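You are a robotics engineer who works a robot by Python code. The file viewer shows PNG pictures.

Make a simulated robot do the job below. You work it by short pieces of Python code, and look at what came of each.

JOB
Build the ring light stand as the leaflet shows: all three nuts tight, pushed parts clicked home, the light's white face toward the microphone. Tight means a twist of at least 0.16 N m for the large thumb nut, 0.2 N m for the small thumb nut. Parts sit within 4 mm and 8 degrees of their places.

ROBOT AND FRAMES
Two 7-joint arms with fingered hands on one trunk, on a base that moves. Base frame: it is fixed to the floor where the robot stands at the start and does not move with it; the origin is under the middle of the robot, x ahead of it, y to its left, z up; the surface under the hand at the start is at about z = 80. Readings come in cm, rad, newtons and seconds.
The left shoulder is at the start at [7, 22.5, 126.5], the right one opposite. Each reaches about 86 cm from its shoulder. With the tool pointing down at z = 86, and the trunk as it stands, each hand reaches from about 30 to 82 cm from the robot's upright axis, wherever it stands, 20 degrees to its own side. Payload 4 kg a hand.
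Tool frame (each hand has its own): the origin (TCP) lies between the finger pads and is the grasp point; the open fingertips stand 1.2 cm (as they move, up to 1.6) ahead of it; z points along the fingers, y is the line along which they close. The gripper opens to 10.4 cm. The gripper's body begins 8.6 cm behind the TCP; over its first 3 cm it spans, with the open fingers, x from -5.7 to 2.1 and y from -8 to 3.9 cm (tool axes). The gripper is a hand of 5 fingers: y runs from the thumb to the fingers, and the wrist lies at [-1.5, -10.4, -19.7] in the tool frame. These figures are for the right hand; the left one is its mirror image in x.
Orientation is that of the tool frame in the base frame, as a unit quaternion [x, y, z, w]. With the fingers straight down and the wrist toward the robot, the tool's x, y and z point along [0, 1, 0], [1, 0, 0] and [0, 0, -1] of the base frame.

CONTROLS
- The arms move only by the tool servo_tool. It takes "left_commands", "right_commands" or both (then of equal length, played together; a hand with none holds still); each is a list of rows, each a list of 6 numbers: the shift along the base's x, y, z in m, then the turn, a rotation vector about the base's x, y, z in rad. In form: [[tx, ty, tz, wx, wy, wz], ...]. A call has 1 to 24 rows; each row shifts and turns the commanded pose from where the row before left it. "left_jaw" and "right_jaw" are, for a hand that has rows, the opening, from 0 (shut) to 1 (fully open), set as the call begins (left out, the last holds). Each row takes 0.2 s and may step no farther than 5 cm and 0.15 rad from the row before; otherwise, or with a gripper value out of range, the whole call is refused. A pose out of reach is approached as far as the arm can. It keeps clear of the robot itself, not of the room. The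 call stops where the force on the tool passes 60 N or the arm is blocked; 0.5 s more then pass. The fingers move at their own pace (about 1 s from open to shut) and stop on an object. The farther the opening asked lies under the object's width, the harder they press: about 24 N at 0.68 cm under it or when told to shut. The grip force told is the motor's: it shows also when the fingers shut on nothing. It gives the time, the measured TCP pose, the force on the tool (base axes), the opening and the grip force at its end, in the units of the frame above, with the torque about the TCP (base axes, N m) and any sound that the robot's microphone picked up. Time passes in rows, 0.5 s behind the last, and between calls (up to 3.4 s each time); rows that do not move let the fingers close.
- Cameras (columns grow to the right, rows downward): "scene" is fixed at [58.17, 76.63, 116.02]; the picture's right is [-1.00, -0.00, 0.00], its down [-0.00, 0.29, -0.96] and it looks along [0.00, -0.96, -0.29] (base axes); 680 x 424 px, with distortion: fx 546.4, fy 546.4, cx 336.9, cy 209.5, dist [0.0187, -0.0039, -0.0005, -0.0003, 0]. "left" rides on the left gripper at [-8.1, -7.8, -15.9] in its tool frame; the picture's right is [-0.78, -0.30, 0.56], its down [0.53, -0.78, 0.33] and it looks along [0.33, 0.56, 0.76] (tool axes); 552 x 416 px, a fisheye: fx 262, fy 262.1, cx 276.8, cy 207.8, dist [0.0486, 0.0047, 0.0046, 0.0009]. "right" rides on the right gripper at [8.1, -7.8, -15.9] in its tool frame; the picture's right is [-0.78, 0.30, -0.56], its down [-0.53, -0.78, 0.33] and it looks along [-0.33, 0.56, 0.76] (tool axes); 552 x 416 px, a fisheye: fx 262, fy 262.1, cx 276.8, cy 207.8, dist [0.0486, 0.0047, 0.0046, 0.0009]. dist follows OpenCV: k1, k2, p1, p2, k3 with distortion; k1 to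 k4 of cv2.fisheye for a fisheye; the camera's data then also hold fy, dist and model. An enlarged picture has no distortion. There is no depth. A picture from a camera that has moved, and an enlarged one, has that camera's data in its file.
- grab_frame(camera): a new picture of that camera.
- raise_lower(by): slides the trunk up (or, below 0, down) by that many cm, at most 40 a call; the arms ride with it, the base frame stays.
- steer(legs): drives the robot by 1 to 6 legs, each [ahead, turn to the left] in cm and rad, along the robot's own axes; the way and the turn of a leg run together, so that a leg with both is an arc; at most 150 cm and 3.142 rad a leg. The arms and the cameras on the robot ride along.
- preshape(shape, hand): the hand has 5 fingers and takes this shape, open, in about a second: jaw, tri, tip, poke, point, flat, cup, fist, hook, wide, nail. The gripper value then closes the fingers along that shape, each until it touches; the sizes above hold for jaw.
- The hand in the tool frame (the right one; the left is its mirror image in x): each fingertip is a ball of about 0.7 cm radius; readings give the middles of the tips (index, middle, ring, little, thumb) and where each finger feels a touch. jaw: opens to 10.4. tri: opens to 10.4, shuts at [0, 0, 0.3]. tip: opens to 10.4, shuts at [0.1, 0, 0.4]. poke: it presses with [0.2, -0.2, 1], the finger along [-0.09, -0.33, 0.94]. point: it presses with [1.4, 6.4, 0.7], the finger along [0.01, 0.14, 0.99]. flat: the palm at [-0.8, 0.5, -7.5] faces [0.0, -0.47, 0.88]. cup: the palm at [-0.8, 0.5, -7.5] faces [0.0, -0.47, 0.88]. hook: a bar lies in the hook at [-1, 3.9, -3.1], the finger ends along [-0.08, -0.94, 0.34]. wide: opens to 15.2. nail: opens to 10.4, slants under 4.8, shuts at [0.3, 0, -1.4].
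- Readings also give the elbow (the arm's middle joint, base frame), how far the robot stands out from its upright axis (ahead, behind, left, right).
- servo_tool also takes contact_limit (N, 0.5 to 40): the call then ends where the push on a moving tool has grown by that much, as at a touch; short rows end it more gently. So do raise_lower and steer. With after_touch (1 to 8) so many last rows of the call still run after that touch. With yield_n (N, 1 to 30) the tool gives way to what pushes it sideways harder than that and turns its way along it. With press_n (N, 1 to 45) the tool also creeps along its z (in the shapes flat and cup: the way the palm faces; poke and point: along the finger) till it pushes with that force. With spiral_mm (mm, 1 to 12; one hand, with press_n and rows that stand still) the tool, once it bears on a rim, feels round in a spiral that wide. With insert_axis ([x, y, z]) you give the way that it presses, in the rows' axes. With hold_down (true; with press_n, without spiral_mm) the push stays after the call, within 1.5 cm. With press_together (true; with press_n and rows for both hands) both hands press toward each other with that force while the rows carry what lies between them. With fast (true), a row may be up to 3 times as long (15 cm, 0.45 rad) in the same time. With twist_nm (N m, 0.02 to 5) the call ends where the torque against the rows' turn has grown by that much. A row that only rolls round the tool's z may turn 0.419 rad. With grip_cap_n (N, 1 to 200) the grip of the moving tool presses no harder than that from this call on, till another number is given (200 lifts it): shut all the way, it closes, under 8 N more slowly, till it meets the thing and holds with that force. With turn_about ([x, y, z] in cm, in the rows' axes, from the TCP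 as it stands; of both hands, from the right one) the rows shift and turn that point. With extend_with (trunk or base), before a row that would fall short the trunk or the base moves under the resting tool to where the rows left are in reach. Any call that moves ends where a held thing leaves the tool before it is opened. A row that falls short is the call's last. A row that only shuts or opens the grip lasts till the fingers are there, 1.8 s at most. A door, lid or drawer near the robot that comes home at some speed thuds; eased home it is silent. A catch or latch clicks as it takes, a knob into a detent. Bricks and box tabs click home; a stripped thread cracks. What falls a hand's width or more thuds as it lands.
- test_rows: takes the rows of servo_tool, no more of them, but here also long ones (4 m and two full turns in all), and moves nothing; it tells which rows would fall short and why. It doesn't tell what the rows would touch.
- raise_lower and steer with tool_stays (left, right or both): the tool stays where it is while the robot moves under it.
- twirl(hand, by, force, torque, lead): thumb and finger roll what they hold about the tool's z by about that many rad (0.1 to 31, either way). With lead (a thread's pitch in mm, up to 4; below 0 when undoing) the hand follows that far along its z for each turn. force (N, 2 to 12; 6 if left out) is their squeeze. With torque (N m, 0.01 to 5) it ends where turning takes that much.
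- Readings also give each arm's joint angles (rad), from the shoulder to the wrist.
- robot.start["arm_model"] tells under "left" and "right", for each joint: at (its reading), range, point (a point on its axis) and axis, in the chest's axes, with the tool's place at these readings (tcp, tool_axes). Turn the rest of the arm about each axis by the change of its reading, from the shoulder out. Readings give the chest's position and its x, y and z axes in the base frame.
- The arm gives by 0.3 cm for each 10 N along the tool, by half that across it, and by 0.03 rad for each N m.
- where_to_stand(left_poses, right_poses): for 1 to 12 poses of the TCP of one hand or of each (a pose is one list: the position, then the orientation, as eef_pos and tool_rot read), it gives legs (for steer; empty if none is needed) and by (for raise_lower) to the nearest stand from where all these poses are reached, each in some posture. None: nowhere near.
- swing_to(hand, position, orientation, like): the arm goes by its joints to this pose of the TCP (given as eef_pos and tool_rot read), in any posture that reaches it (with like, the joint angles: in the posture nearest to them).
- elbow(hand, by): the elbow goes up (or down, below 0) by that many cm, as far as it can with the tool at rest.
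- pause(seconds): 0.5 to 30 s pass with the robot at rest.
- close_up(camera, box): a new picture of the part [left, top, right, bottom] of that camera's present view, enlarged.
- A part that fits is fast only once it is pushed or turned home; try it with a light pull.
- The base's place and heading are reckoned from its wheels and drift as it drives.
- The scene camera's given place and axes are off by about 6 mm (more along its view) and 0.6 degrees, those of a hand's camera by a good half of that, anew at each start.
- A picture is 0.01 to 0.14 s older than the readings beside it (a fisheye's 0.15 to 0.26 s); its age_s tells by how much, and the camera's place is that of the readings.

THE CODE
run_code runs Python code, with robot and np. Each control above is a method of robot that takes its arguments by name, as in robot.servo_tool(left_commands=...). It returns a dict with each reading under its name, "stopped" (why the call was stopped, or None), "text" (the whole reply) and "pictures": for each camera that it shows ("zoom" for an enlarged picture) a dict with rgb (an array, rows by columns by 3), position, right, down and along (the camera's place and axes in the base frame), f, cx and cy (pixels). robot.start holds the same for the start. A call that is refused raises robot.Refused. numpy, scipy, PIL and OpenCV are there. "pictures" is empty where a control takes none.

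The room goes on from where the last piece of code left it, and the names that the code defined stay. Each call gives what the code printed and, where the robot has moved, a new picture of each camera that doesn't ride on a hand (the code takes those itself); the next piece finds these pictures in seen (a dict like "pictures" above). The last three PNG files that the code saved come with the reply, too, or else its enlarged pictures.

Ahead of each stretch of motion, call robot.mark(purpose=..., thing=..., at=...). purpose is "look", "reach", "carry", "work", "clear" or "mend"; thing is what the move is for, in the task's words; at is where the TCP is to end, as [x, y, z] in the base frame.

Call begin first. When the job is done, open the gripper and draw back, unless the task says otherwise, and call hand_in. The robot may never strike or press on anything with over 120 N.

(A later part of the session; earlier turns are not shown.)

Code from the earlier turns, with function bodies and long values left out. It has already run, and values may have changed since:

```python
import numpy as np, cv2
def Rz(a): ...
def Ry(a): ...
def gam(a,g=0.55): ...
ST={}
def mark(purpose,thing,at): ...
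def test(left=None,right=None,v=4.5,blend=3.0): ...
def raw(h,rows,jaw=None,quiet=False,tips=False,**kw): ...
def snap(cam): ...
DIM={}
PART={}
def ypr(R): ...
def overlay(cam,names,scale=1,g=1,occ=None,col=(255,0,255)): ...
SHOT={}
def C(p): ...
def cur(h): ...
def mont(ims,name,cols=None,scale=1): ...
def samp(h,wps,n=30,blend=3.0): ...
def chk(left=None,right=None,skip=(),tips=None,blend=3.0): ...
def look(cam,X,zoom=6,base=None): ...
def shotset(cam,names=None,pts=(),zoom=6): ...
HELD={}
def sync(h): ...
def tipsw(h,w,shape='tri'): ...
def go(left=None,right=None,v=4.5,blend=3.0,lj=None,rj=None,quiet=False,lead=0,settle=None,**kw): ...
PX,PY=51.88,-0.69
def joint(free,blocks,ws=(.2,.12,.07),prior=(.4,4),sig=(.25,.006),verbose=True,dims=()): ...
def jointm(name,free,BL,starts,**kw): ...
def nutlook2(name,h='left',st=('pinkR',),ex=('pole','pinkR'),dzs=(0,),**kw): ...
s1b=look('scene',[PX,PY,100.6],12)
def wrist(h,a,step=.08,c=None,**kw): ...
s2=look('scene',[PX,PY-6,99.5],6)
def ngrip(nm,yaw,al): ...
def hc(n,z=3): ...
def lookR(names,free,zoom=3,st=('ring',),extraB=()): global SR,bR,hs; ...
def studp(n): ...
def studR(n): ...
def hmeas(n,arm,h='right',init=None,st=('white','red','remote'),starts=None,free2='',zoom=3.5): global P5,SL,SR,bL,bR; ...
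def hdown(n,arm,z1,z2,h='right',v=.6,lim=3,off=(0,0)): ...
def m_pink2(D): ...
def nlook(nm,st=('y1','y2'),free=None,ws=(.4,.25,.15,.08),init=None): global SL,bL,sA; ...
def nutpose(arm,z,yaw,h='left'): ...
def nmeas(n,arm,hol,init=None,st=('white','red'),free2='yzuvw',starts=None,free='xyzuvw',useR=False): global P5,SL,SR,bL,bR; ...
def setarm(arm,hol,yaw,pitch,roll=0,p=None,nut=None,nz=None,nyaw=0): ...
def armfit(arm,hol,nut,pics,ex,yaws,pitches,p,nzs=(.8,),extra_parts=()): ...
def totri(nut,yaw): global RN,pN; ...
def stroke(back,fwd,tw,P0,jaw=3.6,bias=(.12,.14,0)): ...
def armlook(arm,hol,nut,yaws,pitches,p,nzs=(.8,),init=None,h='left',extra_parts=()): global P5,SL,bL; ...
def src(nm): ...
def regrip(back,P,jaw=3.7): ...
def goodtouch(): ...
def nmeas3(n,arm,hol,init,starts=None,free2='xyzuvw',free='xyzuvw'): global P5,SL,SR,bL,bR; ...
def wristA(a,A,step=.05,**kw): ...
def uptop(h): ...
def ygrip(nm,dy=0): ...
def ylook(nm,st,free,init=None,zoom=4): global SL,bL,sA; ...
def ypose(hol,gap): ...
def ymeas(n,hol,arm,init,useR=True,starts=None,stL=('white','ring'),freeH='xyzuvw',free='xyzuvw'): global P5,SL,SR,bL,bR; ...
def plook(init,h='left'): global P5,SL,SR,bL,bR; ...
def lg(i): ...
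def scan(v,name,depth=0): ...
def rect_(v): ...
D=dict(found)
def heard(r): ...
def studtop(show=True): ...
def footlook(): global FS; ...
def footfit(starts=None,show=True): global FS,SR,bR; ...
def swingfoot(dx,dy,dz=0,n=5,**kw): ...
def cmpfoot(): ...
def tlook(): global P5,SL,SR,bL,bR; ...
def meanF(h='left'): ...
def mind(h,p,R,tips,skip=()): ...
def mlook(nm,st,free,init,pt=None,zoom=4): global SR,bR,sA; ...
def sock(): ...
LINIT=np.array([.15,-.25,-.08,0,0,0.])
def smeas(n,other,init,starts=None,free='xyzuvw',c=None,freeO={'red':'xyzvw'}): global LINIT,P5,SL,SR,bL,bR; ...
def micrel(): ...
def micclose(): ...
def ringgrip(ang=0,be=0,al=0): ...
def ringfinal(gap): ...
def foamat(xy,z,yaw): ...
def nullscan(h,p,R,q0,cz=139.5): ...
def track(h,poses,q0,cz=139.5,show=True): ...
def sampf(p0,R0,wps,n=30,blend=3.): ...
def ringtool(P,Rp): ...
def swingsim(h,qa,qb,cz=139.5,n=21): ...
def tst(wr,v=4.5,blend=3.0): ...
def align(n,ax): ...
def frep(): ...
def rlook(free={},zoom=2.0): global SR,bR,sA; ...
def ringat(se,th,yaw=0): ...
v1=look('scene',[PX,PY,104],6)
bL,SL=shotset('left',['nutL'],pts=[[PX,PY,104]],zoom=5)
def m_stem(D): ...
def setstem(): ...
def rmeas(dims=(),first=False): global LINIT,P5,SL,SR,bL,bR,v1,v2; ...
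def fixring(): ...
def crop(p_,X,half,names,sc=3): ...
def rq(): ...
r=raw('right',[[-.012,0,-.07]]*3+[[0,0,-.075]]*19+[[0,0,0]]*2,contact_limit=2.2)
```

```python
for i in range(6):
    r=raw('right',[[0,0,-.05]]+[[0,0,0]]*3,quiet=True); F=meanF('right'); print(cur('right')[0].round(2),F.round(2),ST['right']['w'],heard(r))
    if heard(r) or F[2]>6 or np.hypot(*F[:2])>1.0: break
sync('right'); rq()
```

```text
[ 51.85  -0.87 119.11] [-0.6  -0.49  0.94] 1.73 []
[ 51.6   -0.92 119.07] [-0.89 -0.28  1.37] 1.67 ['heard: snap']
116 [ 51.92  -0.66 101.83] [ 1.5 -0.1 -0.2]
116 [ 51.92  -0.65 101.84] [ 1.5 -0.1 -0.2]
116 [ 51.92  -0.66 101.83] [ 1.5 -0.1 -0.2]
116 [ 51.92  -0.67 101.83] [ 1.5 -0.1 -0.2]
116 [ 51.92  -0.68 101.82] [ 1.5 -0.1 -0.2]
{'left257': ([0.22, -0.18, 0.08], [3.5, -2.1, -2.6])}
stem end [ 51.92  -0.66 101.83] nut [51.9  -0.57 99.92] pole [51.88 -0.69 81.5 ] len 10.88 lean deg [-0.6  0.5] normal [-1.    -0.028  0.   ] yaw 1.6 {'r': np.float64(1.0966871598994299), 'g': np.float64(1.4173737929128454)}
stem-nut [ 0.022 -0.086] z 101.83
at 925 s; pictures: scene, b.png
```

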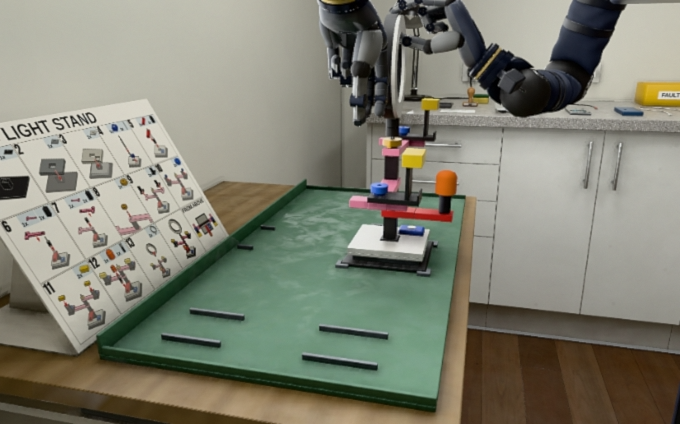

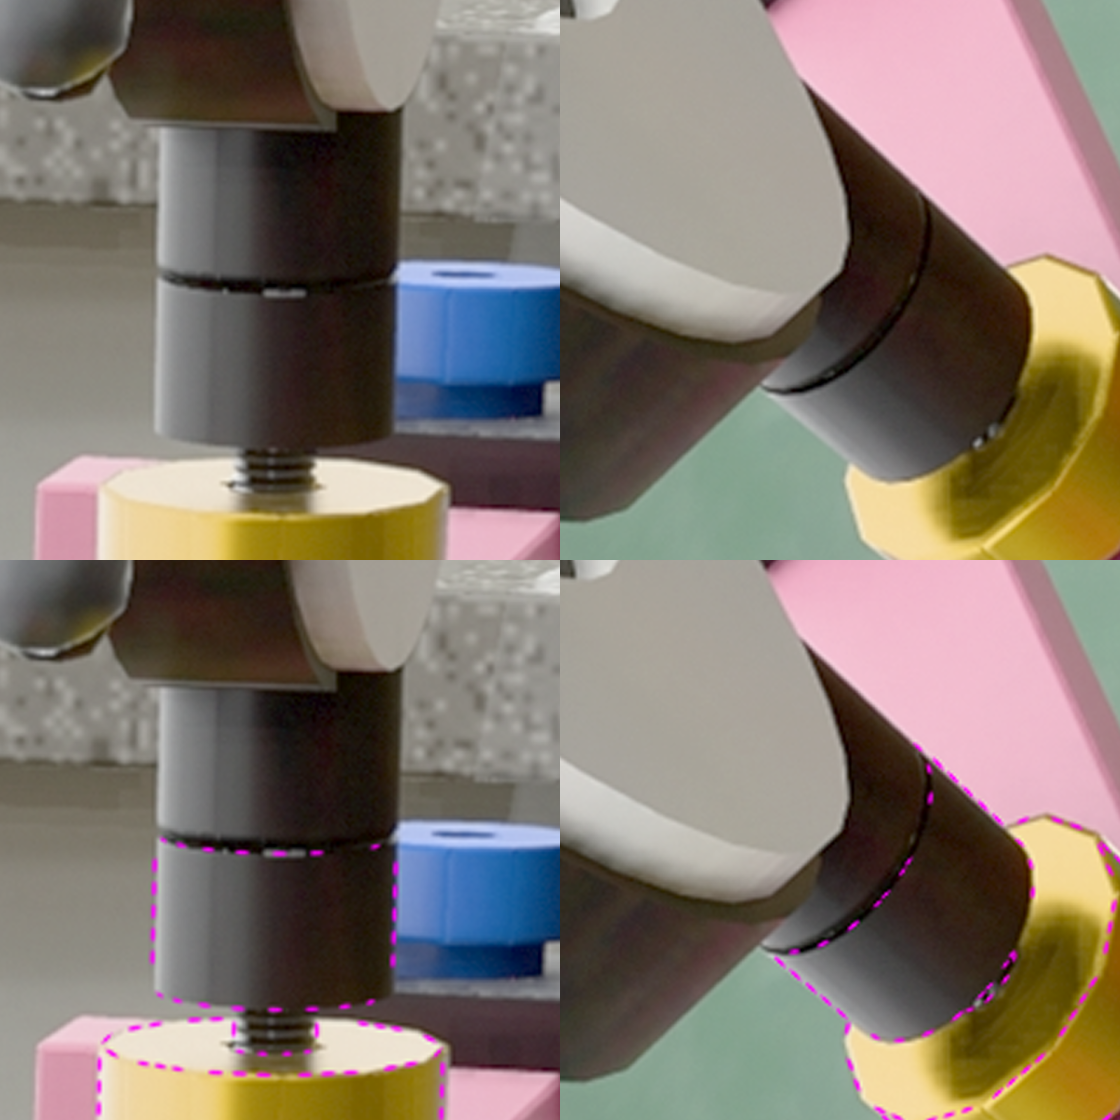

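```python
HELD.pop('right',None); STEM=PART.pop('stem')
p,R=cur('right'); pl,Rl=cur('left')
wr=[(p+[-5,0,0],R),(p+[-9,-6,0],R),(p+[-10,-17,-1],Ry(15)@R)]
wl=[(pl+[-1,2,3],Rl),(pl+[-6,9,5],Rl)]
test(wl,wr); chk(wl,wr,skip=('ring',),tips=None)
S=samp('right',wr,20); print([mind('right',a,b,tipsw('right',5.5),())for a,b in S][:8])
mark('clear','ring light',wr[-1][0])
r=raw('right',[[0,0,0]]*3,jaw=.53,tips=True); print(heard(r),meanF('right'))
rmeas(); STEM=PART.pop('stem')
```

```text
10 rows: every row is in reach
left fingertips at the last pose, as now bent (base frame): [[49.8, 15.3, 112.8], [51.5, 14.9, 112.8], [54.2, 18.8, 118.8], [55.3, 18.6, 119.4], [52.5, 22.5, 112.8]]
right fingertips at the last pose, as now bent (base frame): [[37.4, -26.3, 119.6], [37.1, -27.6, 119.6], [29.6, -27.8, 119.4], [28.9, -28.8, 119.3], [36.3, -26.7, 116.3]]
clear left {}
clear right {}
[(1.1, 'ring:index8'), (1.2, 'ring:index8'), (1.5, 'ring:thumb8'), (1.9, 'ring:thumb8'), (3.0, 'ring:thumb8'), (3.9, 'ring:thumb8'), (4.6, 'ring:thumb8'), (5.3, 'ring:thumb8')]
right p [ 51.78  -0.95 119.07] ypr [-82.3 -87.2  83.1] F [0.2 1.4 0.5] M [-0.03  0.07  0.01] w 5.54 g 0.0 q [ 0.22  0.33 -1.25  1.89 -1.91 -1.32  1.74] el [ 23. -31. 109.]
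  tips [[0.91, 3.39, 0.45], [-0.83, 3.54, 0.37], [-2.53, -0.71, -5.68], [-3.66, -0.76, -6.17], [0.02, -3.58, 0.37]]
   t: 926.5 | left_mean force: [0.17, -0.06, -0.18] | right_mean force: [-0.84, -0.26, 0.39] | right joints allow a turn about the tool's z of: [1.396, -4.189] | chest position: [7.83, -1.92, 139.68]
[] [-0.757 -0.448  0.39 ]
119 [ 51.88  -0.59 101.86] [ 1.6 -0.3 -0.5]
118 [ 51.87  -0.6  101.86] [ 1.6 -0.3 -0.5]
118 [ 51.87  -0.6  101.85] [ 1.6 -0.3 -0.5]
118 [ 51.87  -0.6  101.86] [ 1.6 -0.3 -0.5]
118 [ 51.87  -0.61 101.85] [ 1.6 -0.3 -0.5]
{'left258': ([0.23, -0.15, 0.13], [2.6, -2.7, -0.6])}
stem end [ 51.88  -0.59 101.86] nut [51.89 -0.57 99.92] pole [51.88 -0.69 81.5 ] len 10.83 lean deg [-0.7  0.2] normal [-1.    -0.028 -0.002] yaw 1.6 {'r': np.float64(1.0966871598994299), 'g': np.float64(1.4173737929128454)}
at 927 s; pictures: scene, b.png
```

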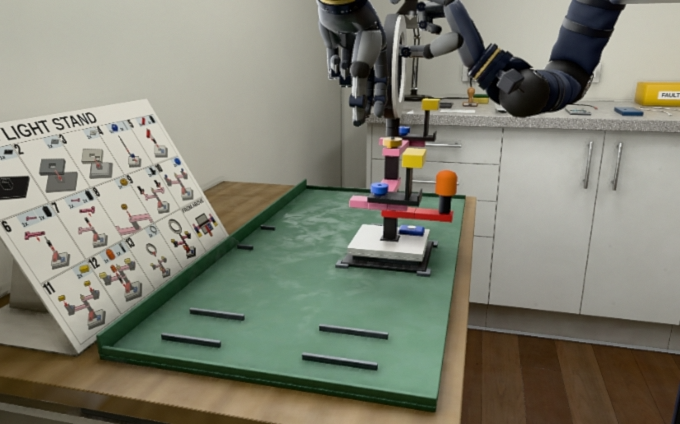

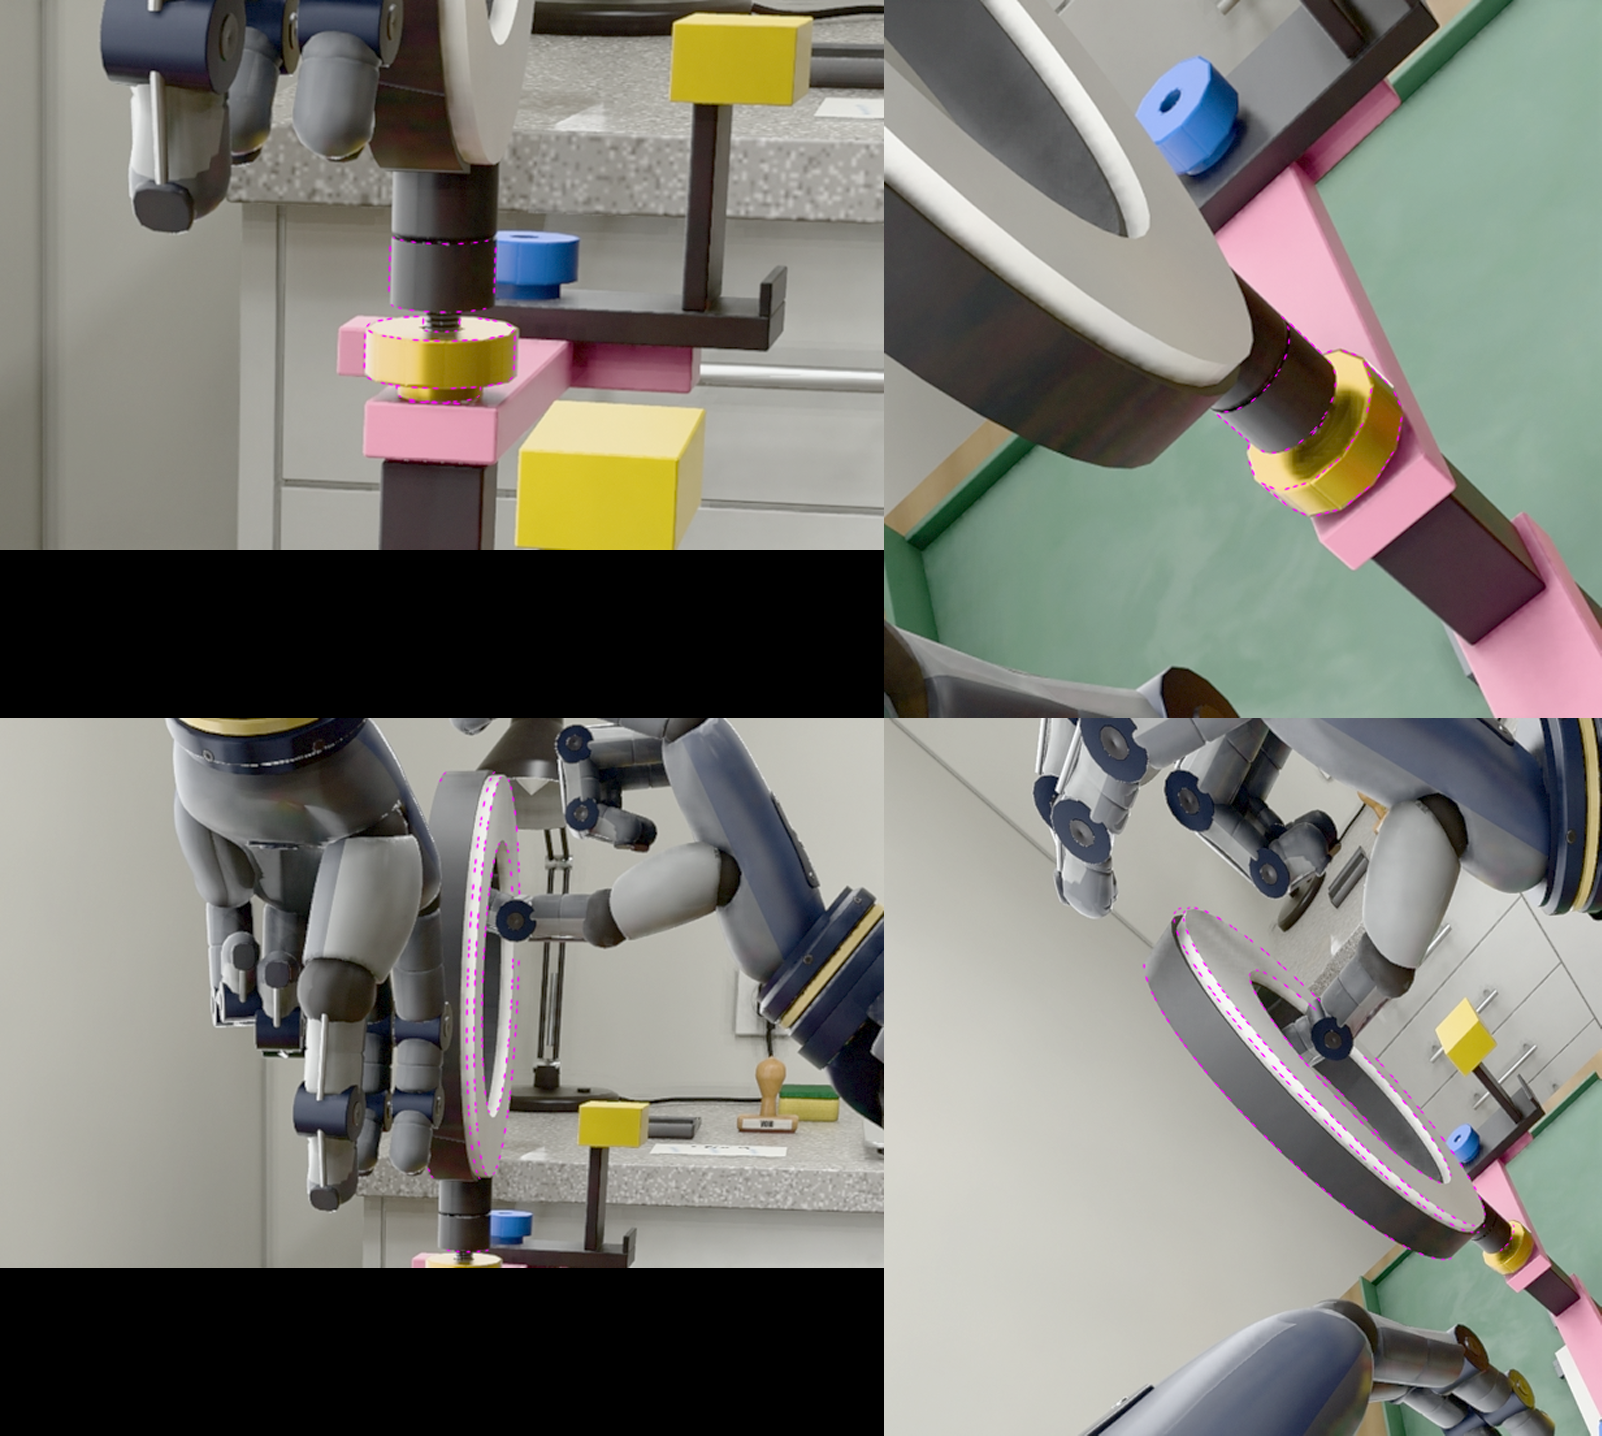

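```python
r=go(wl,wr,v=3.5,blend=2.5); print(heard(r))
va=look('scene',[50,-.7,101],2.0); vb=look('scene',[50,-.7,88],4); vc=look('scene',[50,-.7,100],4)
bL,SL=shotset('left',[],pts=[[50,-.7,100]],zoom=1.9); SHOT[bL['shot']]=LINIT.copy()
bR=snap('right')
z=robot.close_up(camera='scene',box=[160,195,240,265])['pictures']['zoom']['rgb']
mont([gam(va['rgb'],.85),gam(vb['rgb'],.8),gam(vc['rgb'],.8),gam(SL[0]['rgb'],.85),bR['rgb'],z],'b.png',3)
```

```text
left p [ 45.96  29.64 112.95] ypr [-90.4  -0.3   0.2] F [ 0.2 -0.1 -0.3] M [ 0.02 -0.01 -0.01] w 6.01 g 0.0 q [ 1.28  1.45 -1.49  2.01  2.06 -1.1  -1.22] el [ 20.  55. 138.]
right p [ 41.53 -17.82 118.13] ypr [-10.3 -74.6  10.6] F [-0.2 -0.3 -0.2] M [0.   0.   0.02] w 5.54 g 0.0 q [-0.09  0.97 -1.28  2.4  -1.82 -1.48  1.82] el [ 14. -49. 119.]
   t: 929.2 | left_mean force: [0.45, -0.09, 0.08] | right_mean force: [-0.26, -0.31, 0.09] | left joints allow a turn about the tool's z of: [2.618, -1.396] | right joints allow a turn about the tool's z of: [0.873, -0.698] | chest position: [7.83, -1.93, 139.68]
[]
at 929 s; pictures: scene, b.png
```

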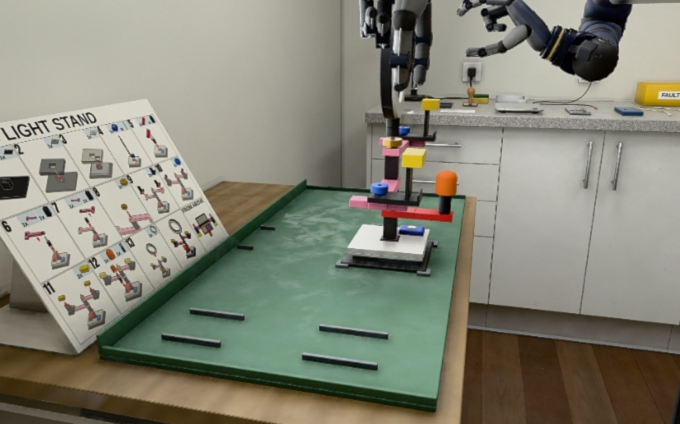

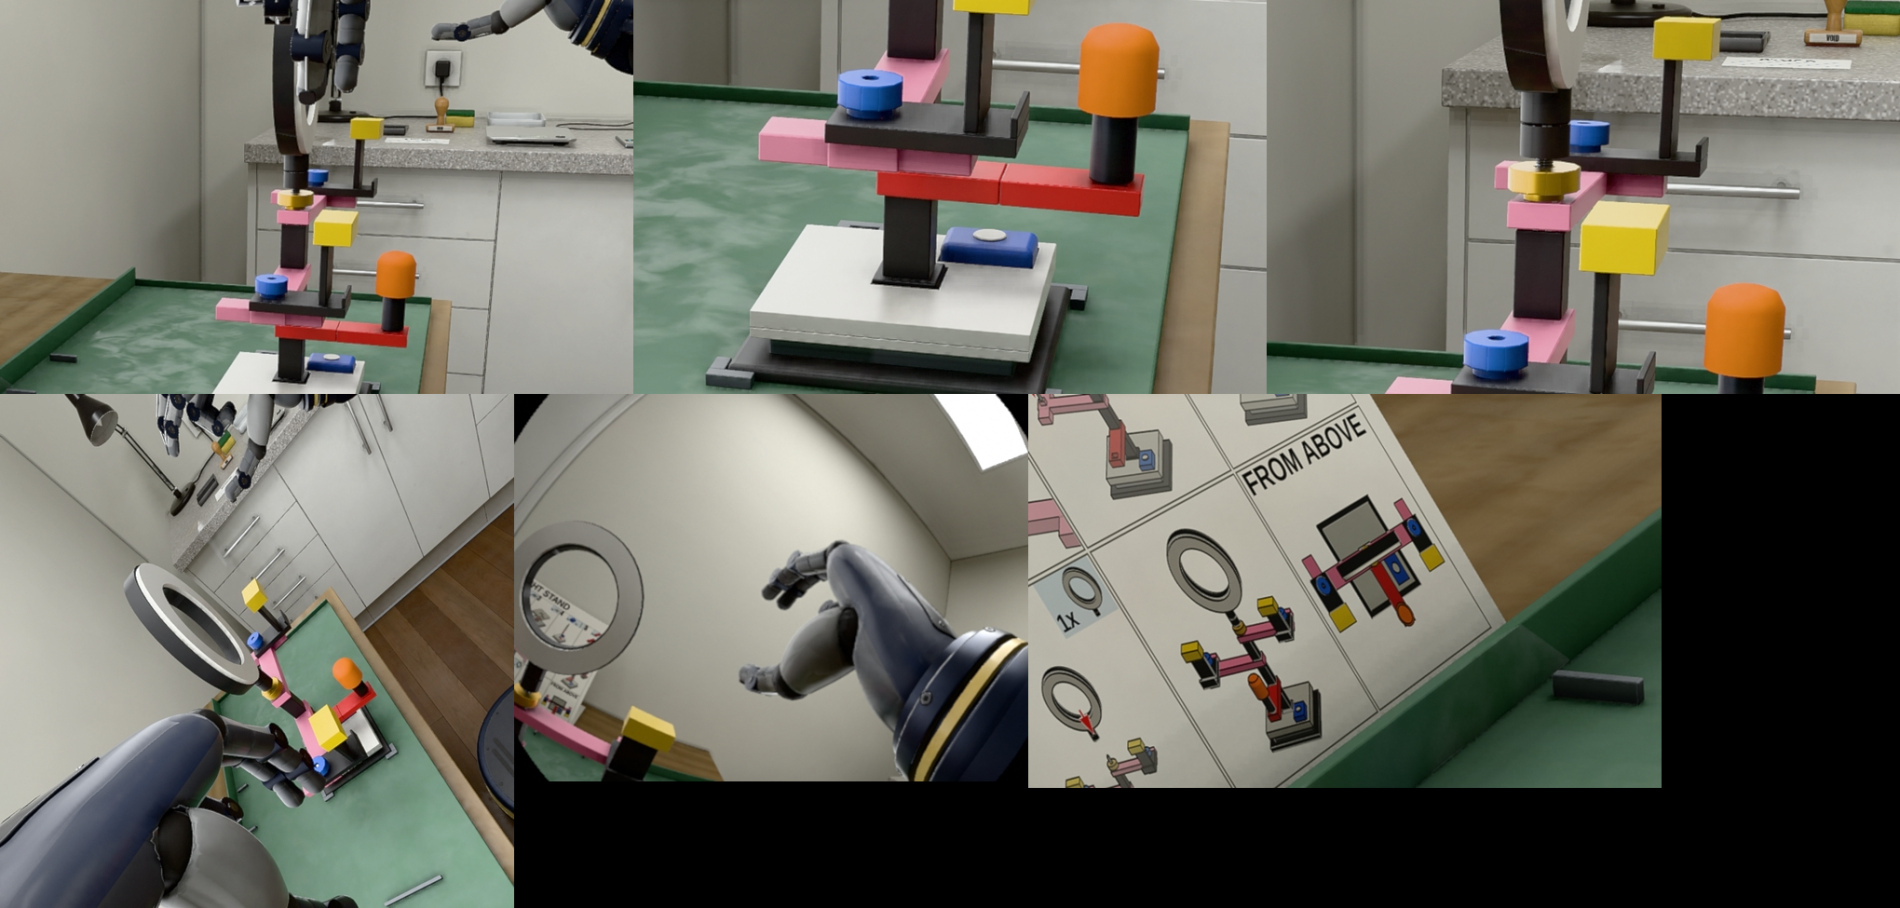

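```python
names=[k for k in PART if k!='mstand']
ims=[]
for c in ([50,-13,102],[50,12,97],[48,-.7,91],[51,-.7,83]):
    v=look('scene',c,6); ims.append(overlay(C(v),names,1,.75))
mont(ims,'b.png',2,scale=1.3)
for k in names: print(k,PART[k]['p'].round(2),ypr(PART[k]['R']).round(1) if k!='ring' else np.degrees(np.arctan2(-PART[k]['R'][1,2],-PART[k]['R'][0,2])).round(1))
```

```text
white [51.78 -0.59 82.7 ] [-0.4 -0.   0.3]
steel [51.79 -0.66 81.62] [-0.2 -0.   0.2]
base [51.87 -0.69 80.83] [-0.3  0.  -0. ]
red [51.86 -0.65 88.27] [178.8   1.   -0. ]
pinkL [51.89 -0.83 93.55] [90.2  1.6  1. ]
pinkR [51.9  -0.6  98.72] [-89.7   2.4   0. ]
sp1 [51.88 -0.69 94.62] [-90.3   0.    0. ]
sp2 [51.78 -0.7  89.38] [-90.3   0.    0. ]
sp3 [51.8  -0.72 84.25] [-0.3  0.   0. ]
pole [51.88 -0.69 81.5 ] [-0.3  0.   0. ]
y1 [ 47.14 -13.52 105.  ] [0.3 0.  2.4]
y2 [46.96 12.18 99.86] [-1.1 -0.3 -1.9]
nutA [51.77 12.04 95.14] [ 0.5  0.  -1.3]
nutB [ 51.97 -13.29 100.07] [0.3 0.  2.4]
nutL [51.89 -0.57 99.92] [13.2  0.   0. ]
mic [42.82 -0.5  88.35] [ 0.  -0.9 -0.3]
foam [42.73 -0.45 92.55] [-24.6   0.7   3.1]
remote [48.52 -4.37 83.21] [-0.1  0.3 -0.8]
ring [ 52.9   -0.51 112.7 ] 1.6
h1 [51.81 11.91 94.26] [-1.1 -0.3 -1.9]
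h2 [ 51.97 -13.26  99.37] [0.3 0.  2.4]
at 929 s; pictures: b.png
```

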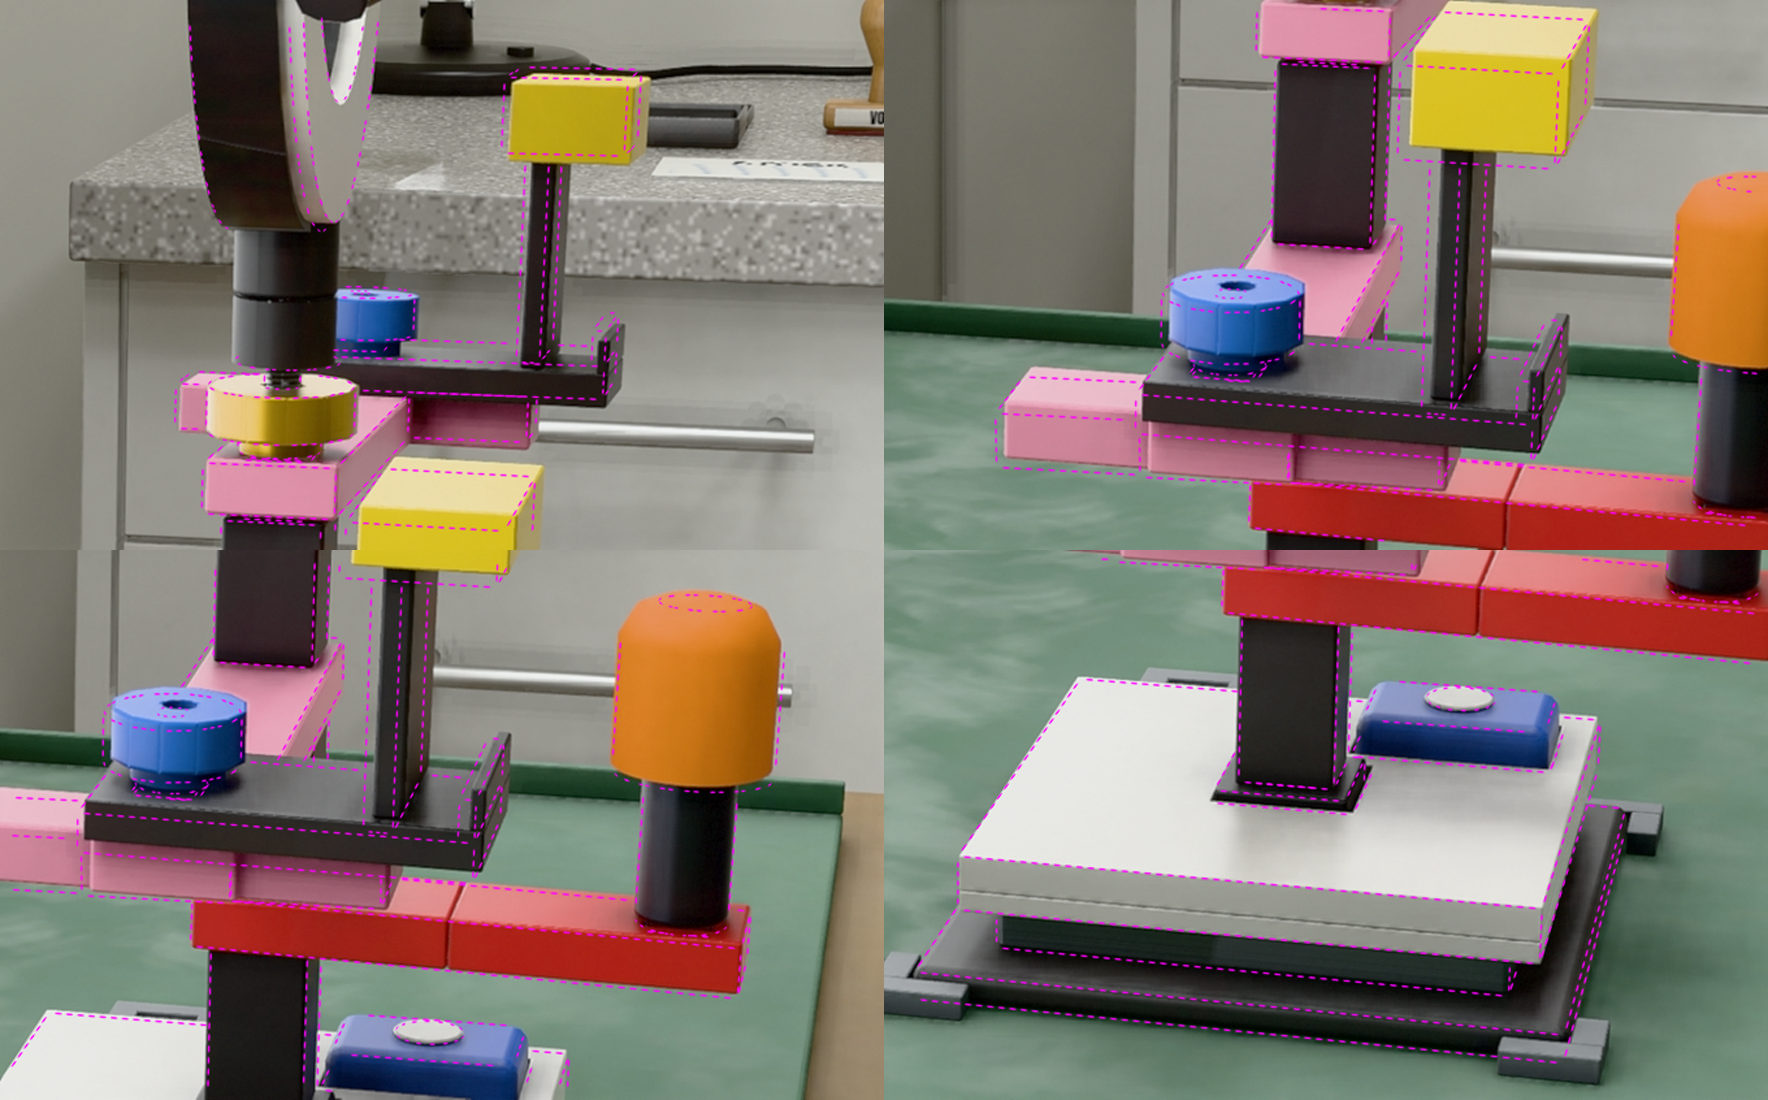

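```python
print(DIM['pink'] if 'pink' in DIM else DIM.keys(), PART['pinkR']['kind'], DIM[PART['pinkR']['kind']], DIM[PART['nutL']['kind']], DIM[PART['sp1']['kind']], DIM['pole'])
SS=[look('scene',c,6) for c in ([50,-10,101],[50,10,96],[48,-.7,91],[51,-.7,83])]
bL,SL=shotset('left',[],pts=[[51,-12,101],[51.9,-.7,98],[50,10,97],[46,-.7,88]],zoom=6); SHOT[bL['shot']]=LINIT.copy()
bR,SR=shotset('right',[],pts=[[51,-12,102],[51.9,-3,99.5]],zoom=4); SHOT[bR['shot']]=np.zeros(6)
for p_ in SS+SL+SR: p_['occ']=list(PART)
nm=['pinkR','h2','y1','nutB','nutL','sp1','pinkL','red','mic','white','h1','y2']
BL=[(p_,k) for p_ in SS+SL+SR for k in nm]
joint({},BL,ws=(.5,.3),verbose=True)
joint({'pinkR':'zuvw','h2':'xyzuvw','y1':'xyzuvw','nutB':'xyz','pinkL':'zuvw','h1':'xyzuvw','y2':'xyzuvw'},BL,ws=(.3,.2,.12,.07),prior=(.3,3))
mont([overlay(C(p_),nm,1,.7) for p_ in SS[:2]+SL[:2]+SR],'b.png',3)
```

```text
{'x0': np.float64(-1.3920851810740735), 'x1': np.float64(13.950820671716503), 'w': np.float64(2.818770680287328), 't': np.float64(1.0769128259695806), 'h': np.float64(1.465645886793898), 'sx': 12.62, 'tw': np.float64(2.3999040688279982), 'tl': np.float64(8.428372324574228), 'k': np.float64(1.1564908390901583), 'kz': np.float64(1.7494696245274226), 'r': 0.3, 'sz': 3.1} pink {'x0': np.float64(-1.3920851810740735), 'x1': np.float64(13.950820671716503), 'w': np.float64(2.818770680287328), 't': np.float64(1.0769128259695806), 'h': np.float64(1.465645886793898), 'sx': 12.62, 'tw': np.float64(2.3999040688279982), 'tl': np.float64(8.428372324574228), 'k': np.float64(1.1564908390901583), 'kz': np.float64(1.7494696245274226), 'r': 0.3, 'sz': 3.1} {'r': np.float64(1.5925008059540668), 'z0': np.float64(0.41615299185663196), 't': np.float64(1.4072736807171307), 'h': np.float64(0.4508847653958587),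 'rc': 0.88} {'a': np.float64(2.1317960539453873), 't': np.float64(3.938458961990696), 'h': np.float64(1.5213750429380148)} {'a': np.float64(1.3475466040112205), 't': 18.35, 'r': np.float64(0.3789526566267301), 'sz': 21.769999999999996, 'rt': 0.3}
score 586 {'left260': ([0.53, 0.69, -0.24], [-9.7, -0.0, -6.4]), 'right261': ([-0.02, -0.07, 0.26], [-5.9, 3.5, 4.5])} {}
pinkR [51.9   -0.6   98.711] [-89.95   2.96   1.01]
h2 [ 51.814 -13.24   99.309] [-0.56 -0.69  0.65]
y1 [ 46.96  -13.584 104.829] [-0.43 -0.62  2.52]
nutB [ 51.871 -13.351 100.008] [0.3 0.  2.4]
pinkL [51.891 -0.825 93.449] [90.78  0.81 -1.35]
h1 [51.647 12.057 94.508] [-0.4  -0.75 -0.85]
y2 [ 46.772  12.151 100.094] [-0.55 -0.12 -1.13]
score 945 {'left260': ([0.24, 0.24, -0.01], [-1.0, -2.2, -1.8]), 'right261': ([0.08, -0.18, 0.18], [-0.5, 6.8, 1.2])} {}
at 929 s; pictures: b.png
```

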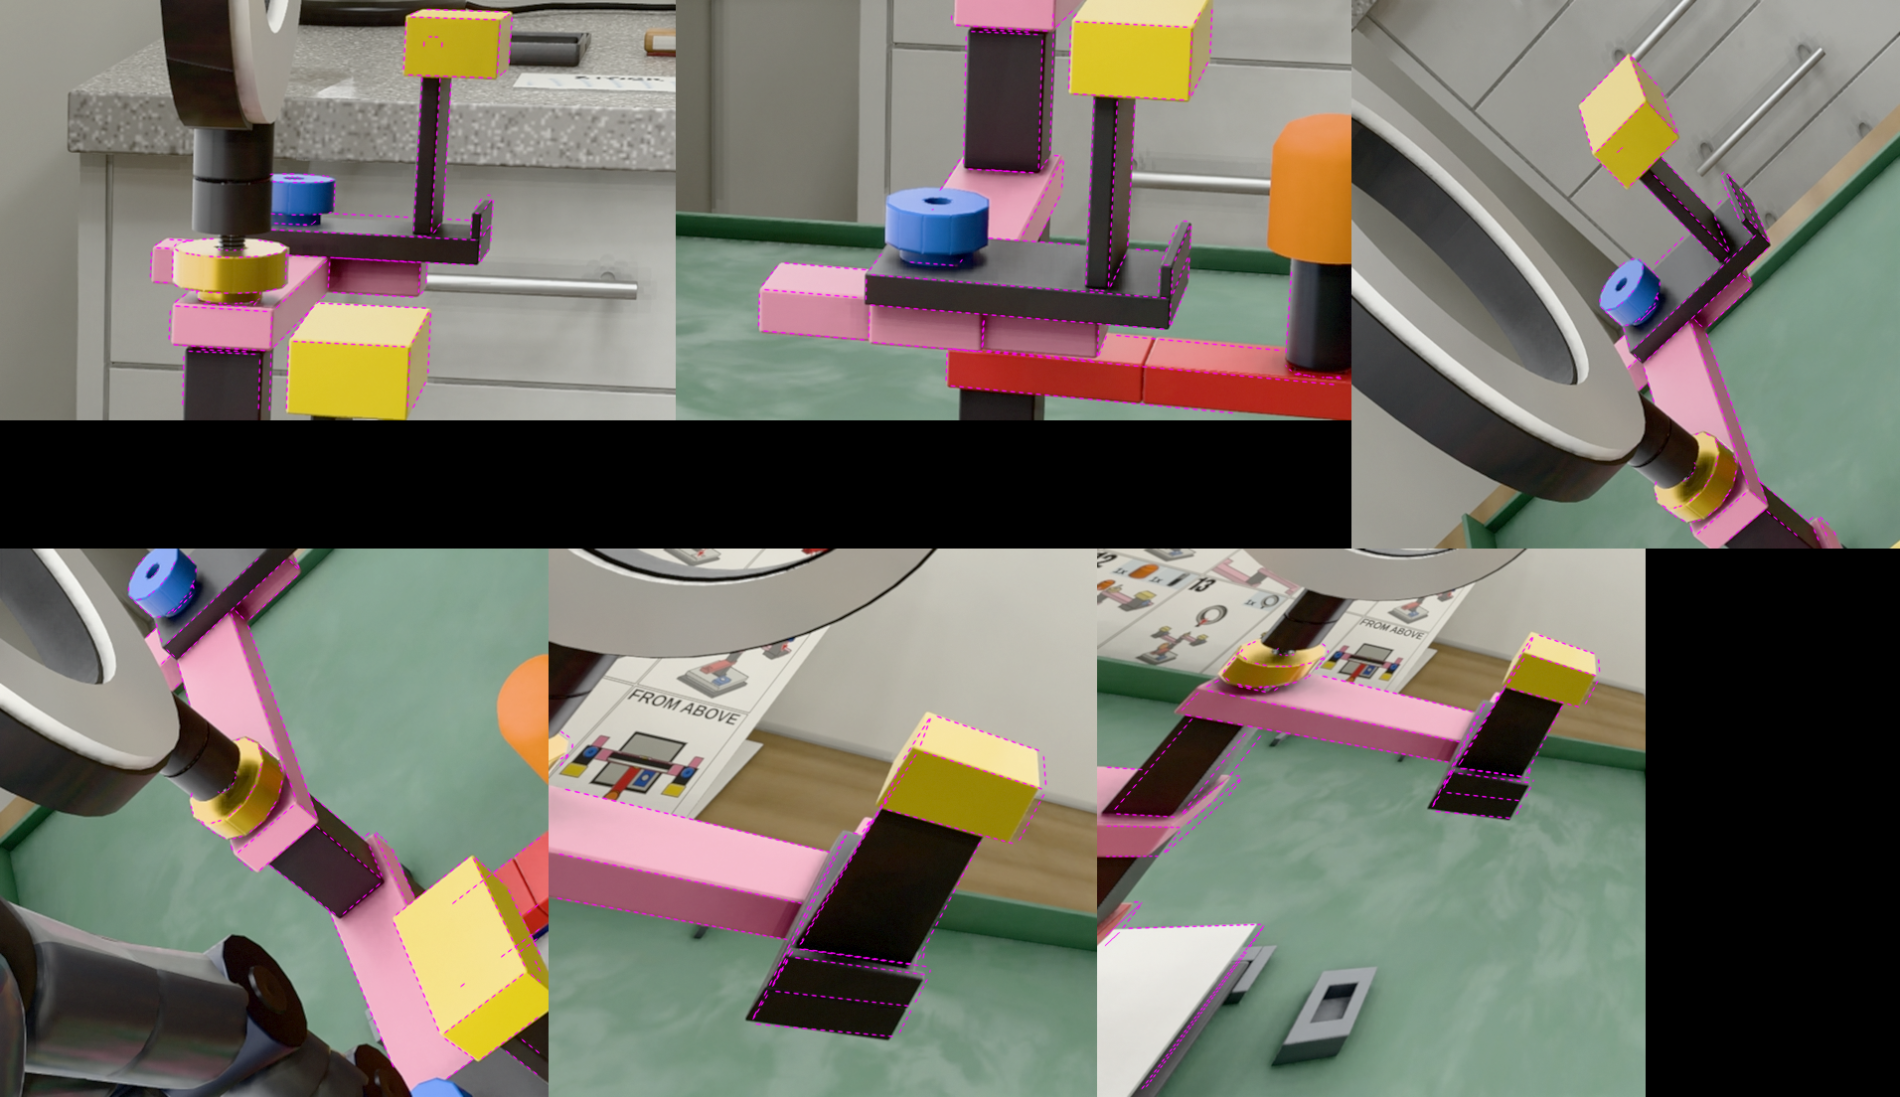

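```python
import os,glob
print(list(D.keys()) if isinstance(D,dict) else type(D))
fs=sorted(glob.glob('/workdir/*'),key=os.path.getmtime); print([(os.path.basename(f)) for f in fs])
def ispic(v): return isinstance(v,dict) and 'rgb' in v
out=[]
for k,v in list(globals().items()):
    if ispic(v): out.append((k,v.get('cam'),v.get('shot'),v.get('t')))
    elif isinstance(v,(list,tuple)) and len(v) and ispic(v[0]): out.append((k,len(v),v[0].get('cam'),v[0].get('shot')))
    elif isinstance(v,dict) and any(ispic(x) for x in v.values()): out.append((k,[kk for kk,x in v.items() if ispic(x)]))
print(out)
```

```text
['S0', 's', 'za', 'Ps', 'Cs', 'zs', 's2', 'P5[0]', 's1b', 't']
['pics', 'runs', 'lib.py', 'lib2.py', 'lib3.py', 'lib4.py', 'lib5.py', 'lib6.py', 'lib7.py', 'lib9.py', 'lib10.py', 'lib11.py', 'lib8.py', 'lib12.py']
[('seen', ['scene']), ('pz', None, None, None), ('pz2', None, None, None), ('pz3', None, None, None), ('v', 'scene', None, None), ('S0', 'scene', None, None), ('S2', 9, 'right', 'right3'), ('S3', 11, 'left', 'left4'), ('z1', 'right', 'right117', None), ('z2', 'scene', None, None), ('S4', 10, 'right', 'right5'), ('zl', 'left', 'left57', None), ('S5', 8, 'right', 'right8'), ('za', 'scene', None, None), ('bl', 'left', 'left84', None), ('SL', 4, 'left', 'left260'), ('br', 'right', 'right61', None), ('SR', 2, 'right', 'right261'), ('Ps', 'scene', None, None), ('Cs', 'scene', None, None), ('b1r', 37, 'right', 'right1'), ('im', 'scene', None, None), ('zs', 'scene', None, None), ('SR0', 'right', 'right51', None), ('zb', 'right', 'right60', None), ('s1', 'scene', None, None), ('r1', 'right', None, None), ('R0', 'right', None, None), ('L0', 'left', None, None), ('s2', 'scene', None, None), ('s3', 'scene', None, None), ('NL', 2, 'left', 'left66'), ('NA', 2, 'left', 'left66'),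 ('P5', 4, 'scene', None), ('sN', 'scene', None, None), ('n1', 'right', 'right77', None), ('PN', 3, 'left', 'left66'), ('bR', 'right', 'right261', None), ('bL', 'left', 'left260', None), ('HP', 2, 'right', 'right89'), ('NB', 1, 'right', 'right89'), ('sR', 'scene', None, None), ('hs', 'scene', None, None), ('hl', 'left', 'left97', None), ('l1', 'left', None, None), ('s1b', 'scene', None, None), ('s4', 'scene', None, None), ('s5', 'scene', None, None), ('sA', 'scene', None, None), ('sB', 'scene', None, None), ('lB', 'left', 'left105', None), ('PA', 3, 'left', 'left66'), ('PB', 3, 'right', 'right89'), ('L1', None, None, None), ('L2', None, None, None), ('t', 'scene', None, None), ('bR2', 'right', 'right165', None), ('SR2', 1, 'right', 'right165'), ('D', ['S0', 's', 'za', 'Ps', 'Cs', 'zs', 's2', 'P5[0]', 's1b', 't']), ('FS', 4, 'scene', None), ('FS0', 3, 'scene', None), ('v1', 'scene', None, None), ('v2', 'scene', None, None), ('va', 'scene', None, None), ('vb', 'scene', None, None), ('vc', 'scene', None, None), ('SS', 4, 'scene', None), ('p_', 'right', 'right261', None)]
at 929 s; pictures: none, as the robot has not moved
```

```python
ims=[]
for k in ['s1b','s2','s3','sN','sR','hs','s4','s5','sB','t','za','zs']:
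    im=gam(globals()[k]['rgb'],.8).copy(); cv2.putText(im,k,(5,30),0,1,(255,0,0),2); ims.append(im)
mont(ims,'b.png',4,scale=.7)
```

```text
at 929 s; pictures: b.png
```

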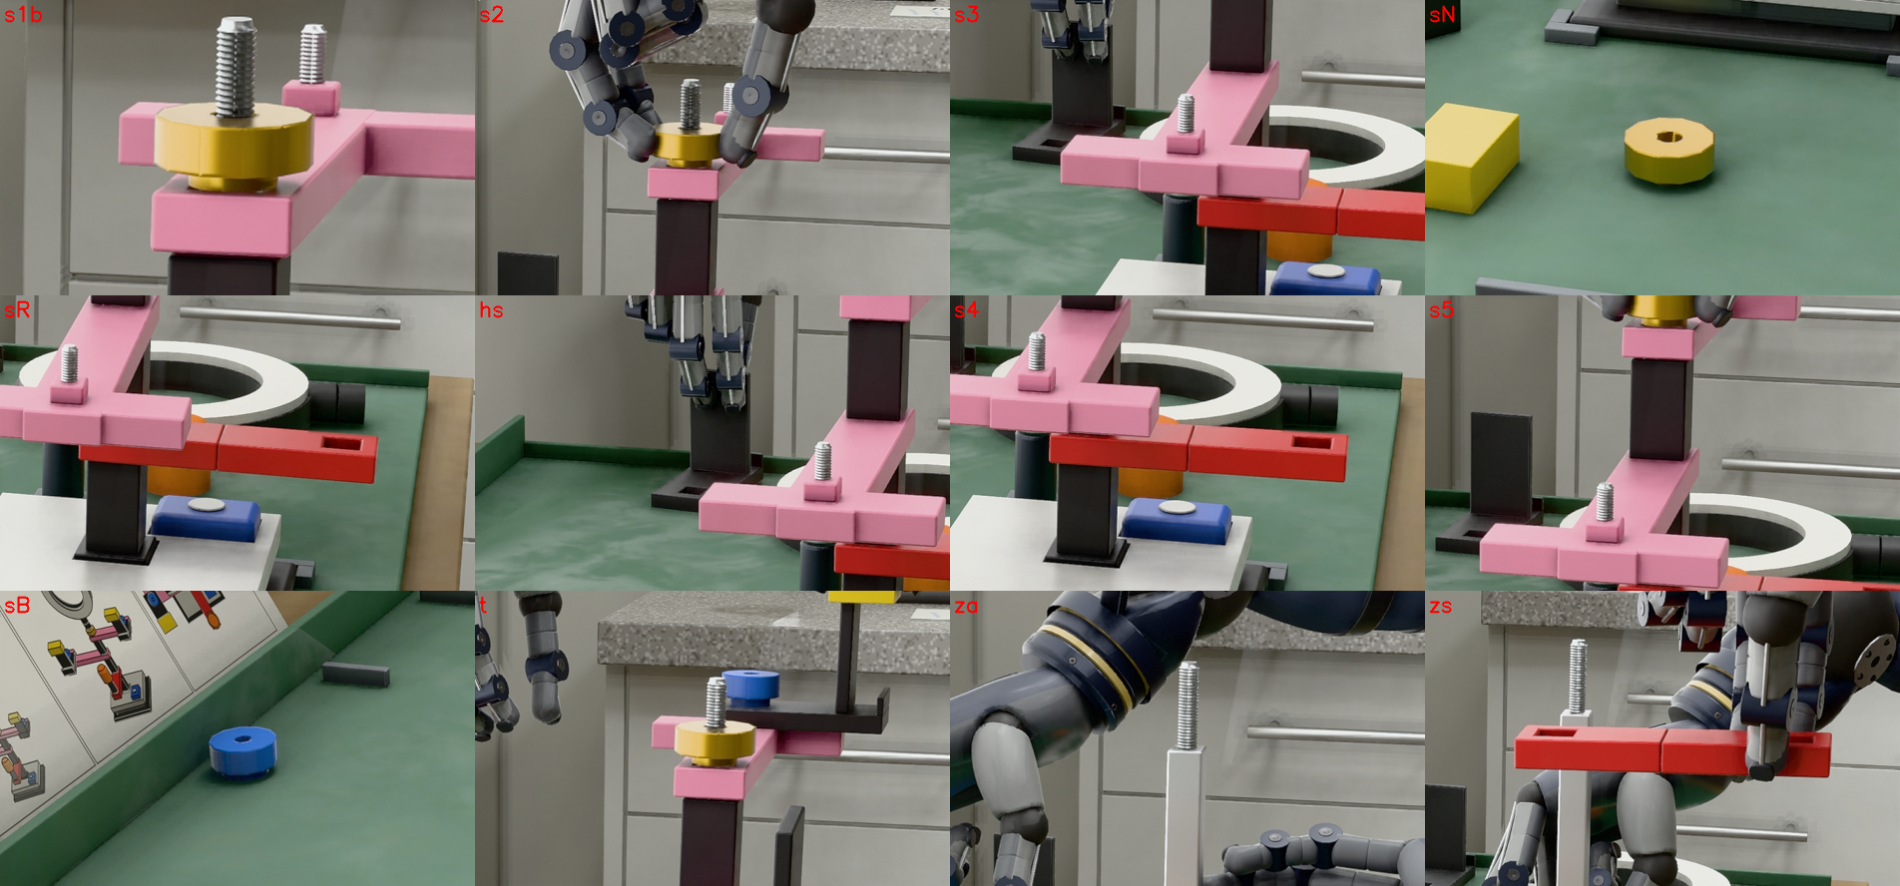

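```python
keep={k:(PART[k]['p'].copy(),PART[k]['R'].copy()) for k in PART}
now=look('scene',[51,-5,100],6)
ims=[]
for k,pic in (('s2',s2),('s1b',s1b),('now',now)):
    hid={n:PART.pop(n) for n in ['h2','y1','nutB','ring','h1','y2','nutA']} if k!='now' else {}
    pic['occ']=list(PART)
    jointm('pinkR','xzuvw',[(pic,'pinkR')],[(np.array([51.9,-.6,98.68]),Rz(-90)@Ry(a)) for a in (0,1.2,2.4,3.4)],ws=(.2,.12,.07),prior=(.3,3))
    joint({'nutL':'xzw'},[(pic,'nutL')],ws=(.15,.08),prior=(.3,15))
    ims.append(overlay(C(pic),['pinkR','nutL'],1,.7)); PART.update(hid)
    for n in keep: PART[n]['p'],PART[n]['R']=keep[n][0].copy(),keep[n][1].copy()
mont(ims,'b.png',3)
bR,SR=shotset('right',[],pts=[[51.9,-.7,99.3]],zoom=6); 
mont([gam(SR[0]['rgb'],.6),gam(look('left',[51.9,-.7,99.3],6)['rgb'],.6)],'a.png',2,scale=1.6)
```

```text
23 [52.   -0.6  98.71] [-89.7   2.6   0.4]
23 [52.   -0.6  98.71] [-89.7   2.6   0.4]
15 [51.97 -0.6  98.74] [-90.7   1.2   0.3]
14 [51.96 -0.6  98.74] [-89.5   1.3   0.3]
{}
nutL [51.902 -0.575 99.915] [13.  0.  0.]
score 11 {} {}
52 [51.97 -0.6  98.68] [-89.6   2.6   0.1]
47 [51.98 -0.6  98.68] [-89.6   2.7   0.6]
37 [51.92 -0.6  98.71] [-89.4   1.2   0.2]
37 [51.92 -0.6  98.71] [-89.4   1.2   0.2]
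{}
nutL [51.888 -0.575 99.899] [13.07  0.    0.  ]
score 24 {} {}
23 [51.92 -0.6  98.71] [-90.1   2.9   1.2]
23 [51.92 -0.6  98.71] [-90.1   2.9   1.2]
14 [51.86 -0.6  98.75] [-90.7   1.1  -0.4]
14 [51.86 -0.6  98.74] [-90.1   0.6  -1.9]
{}
nutL [51.84  -0.575 99.926] [13.2  0.   0. ]
score 15 {} {}
at 929 s; pictures: b.png, a.png
```

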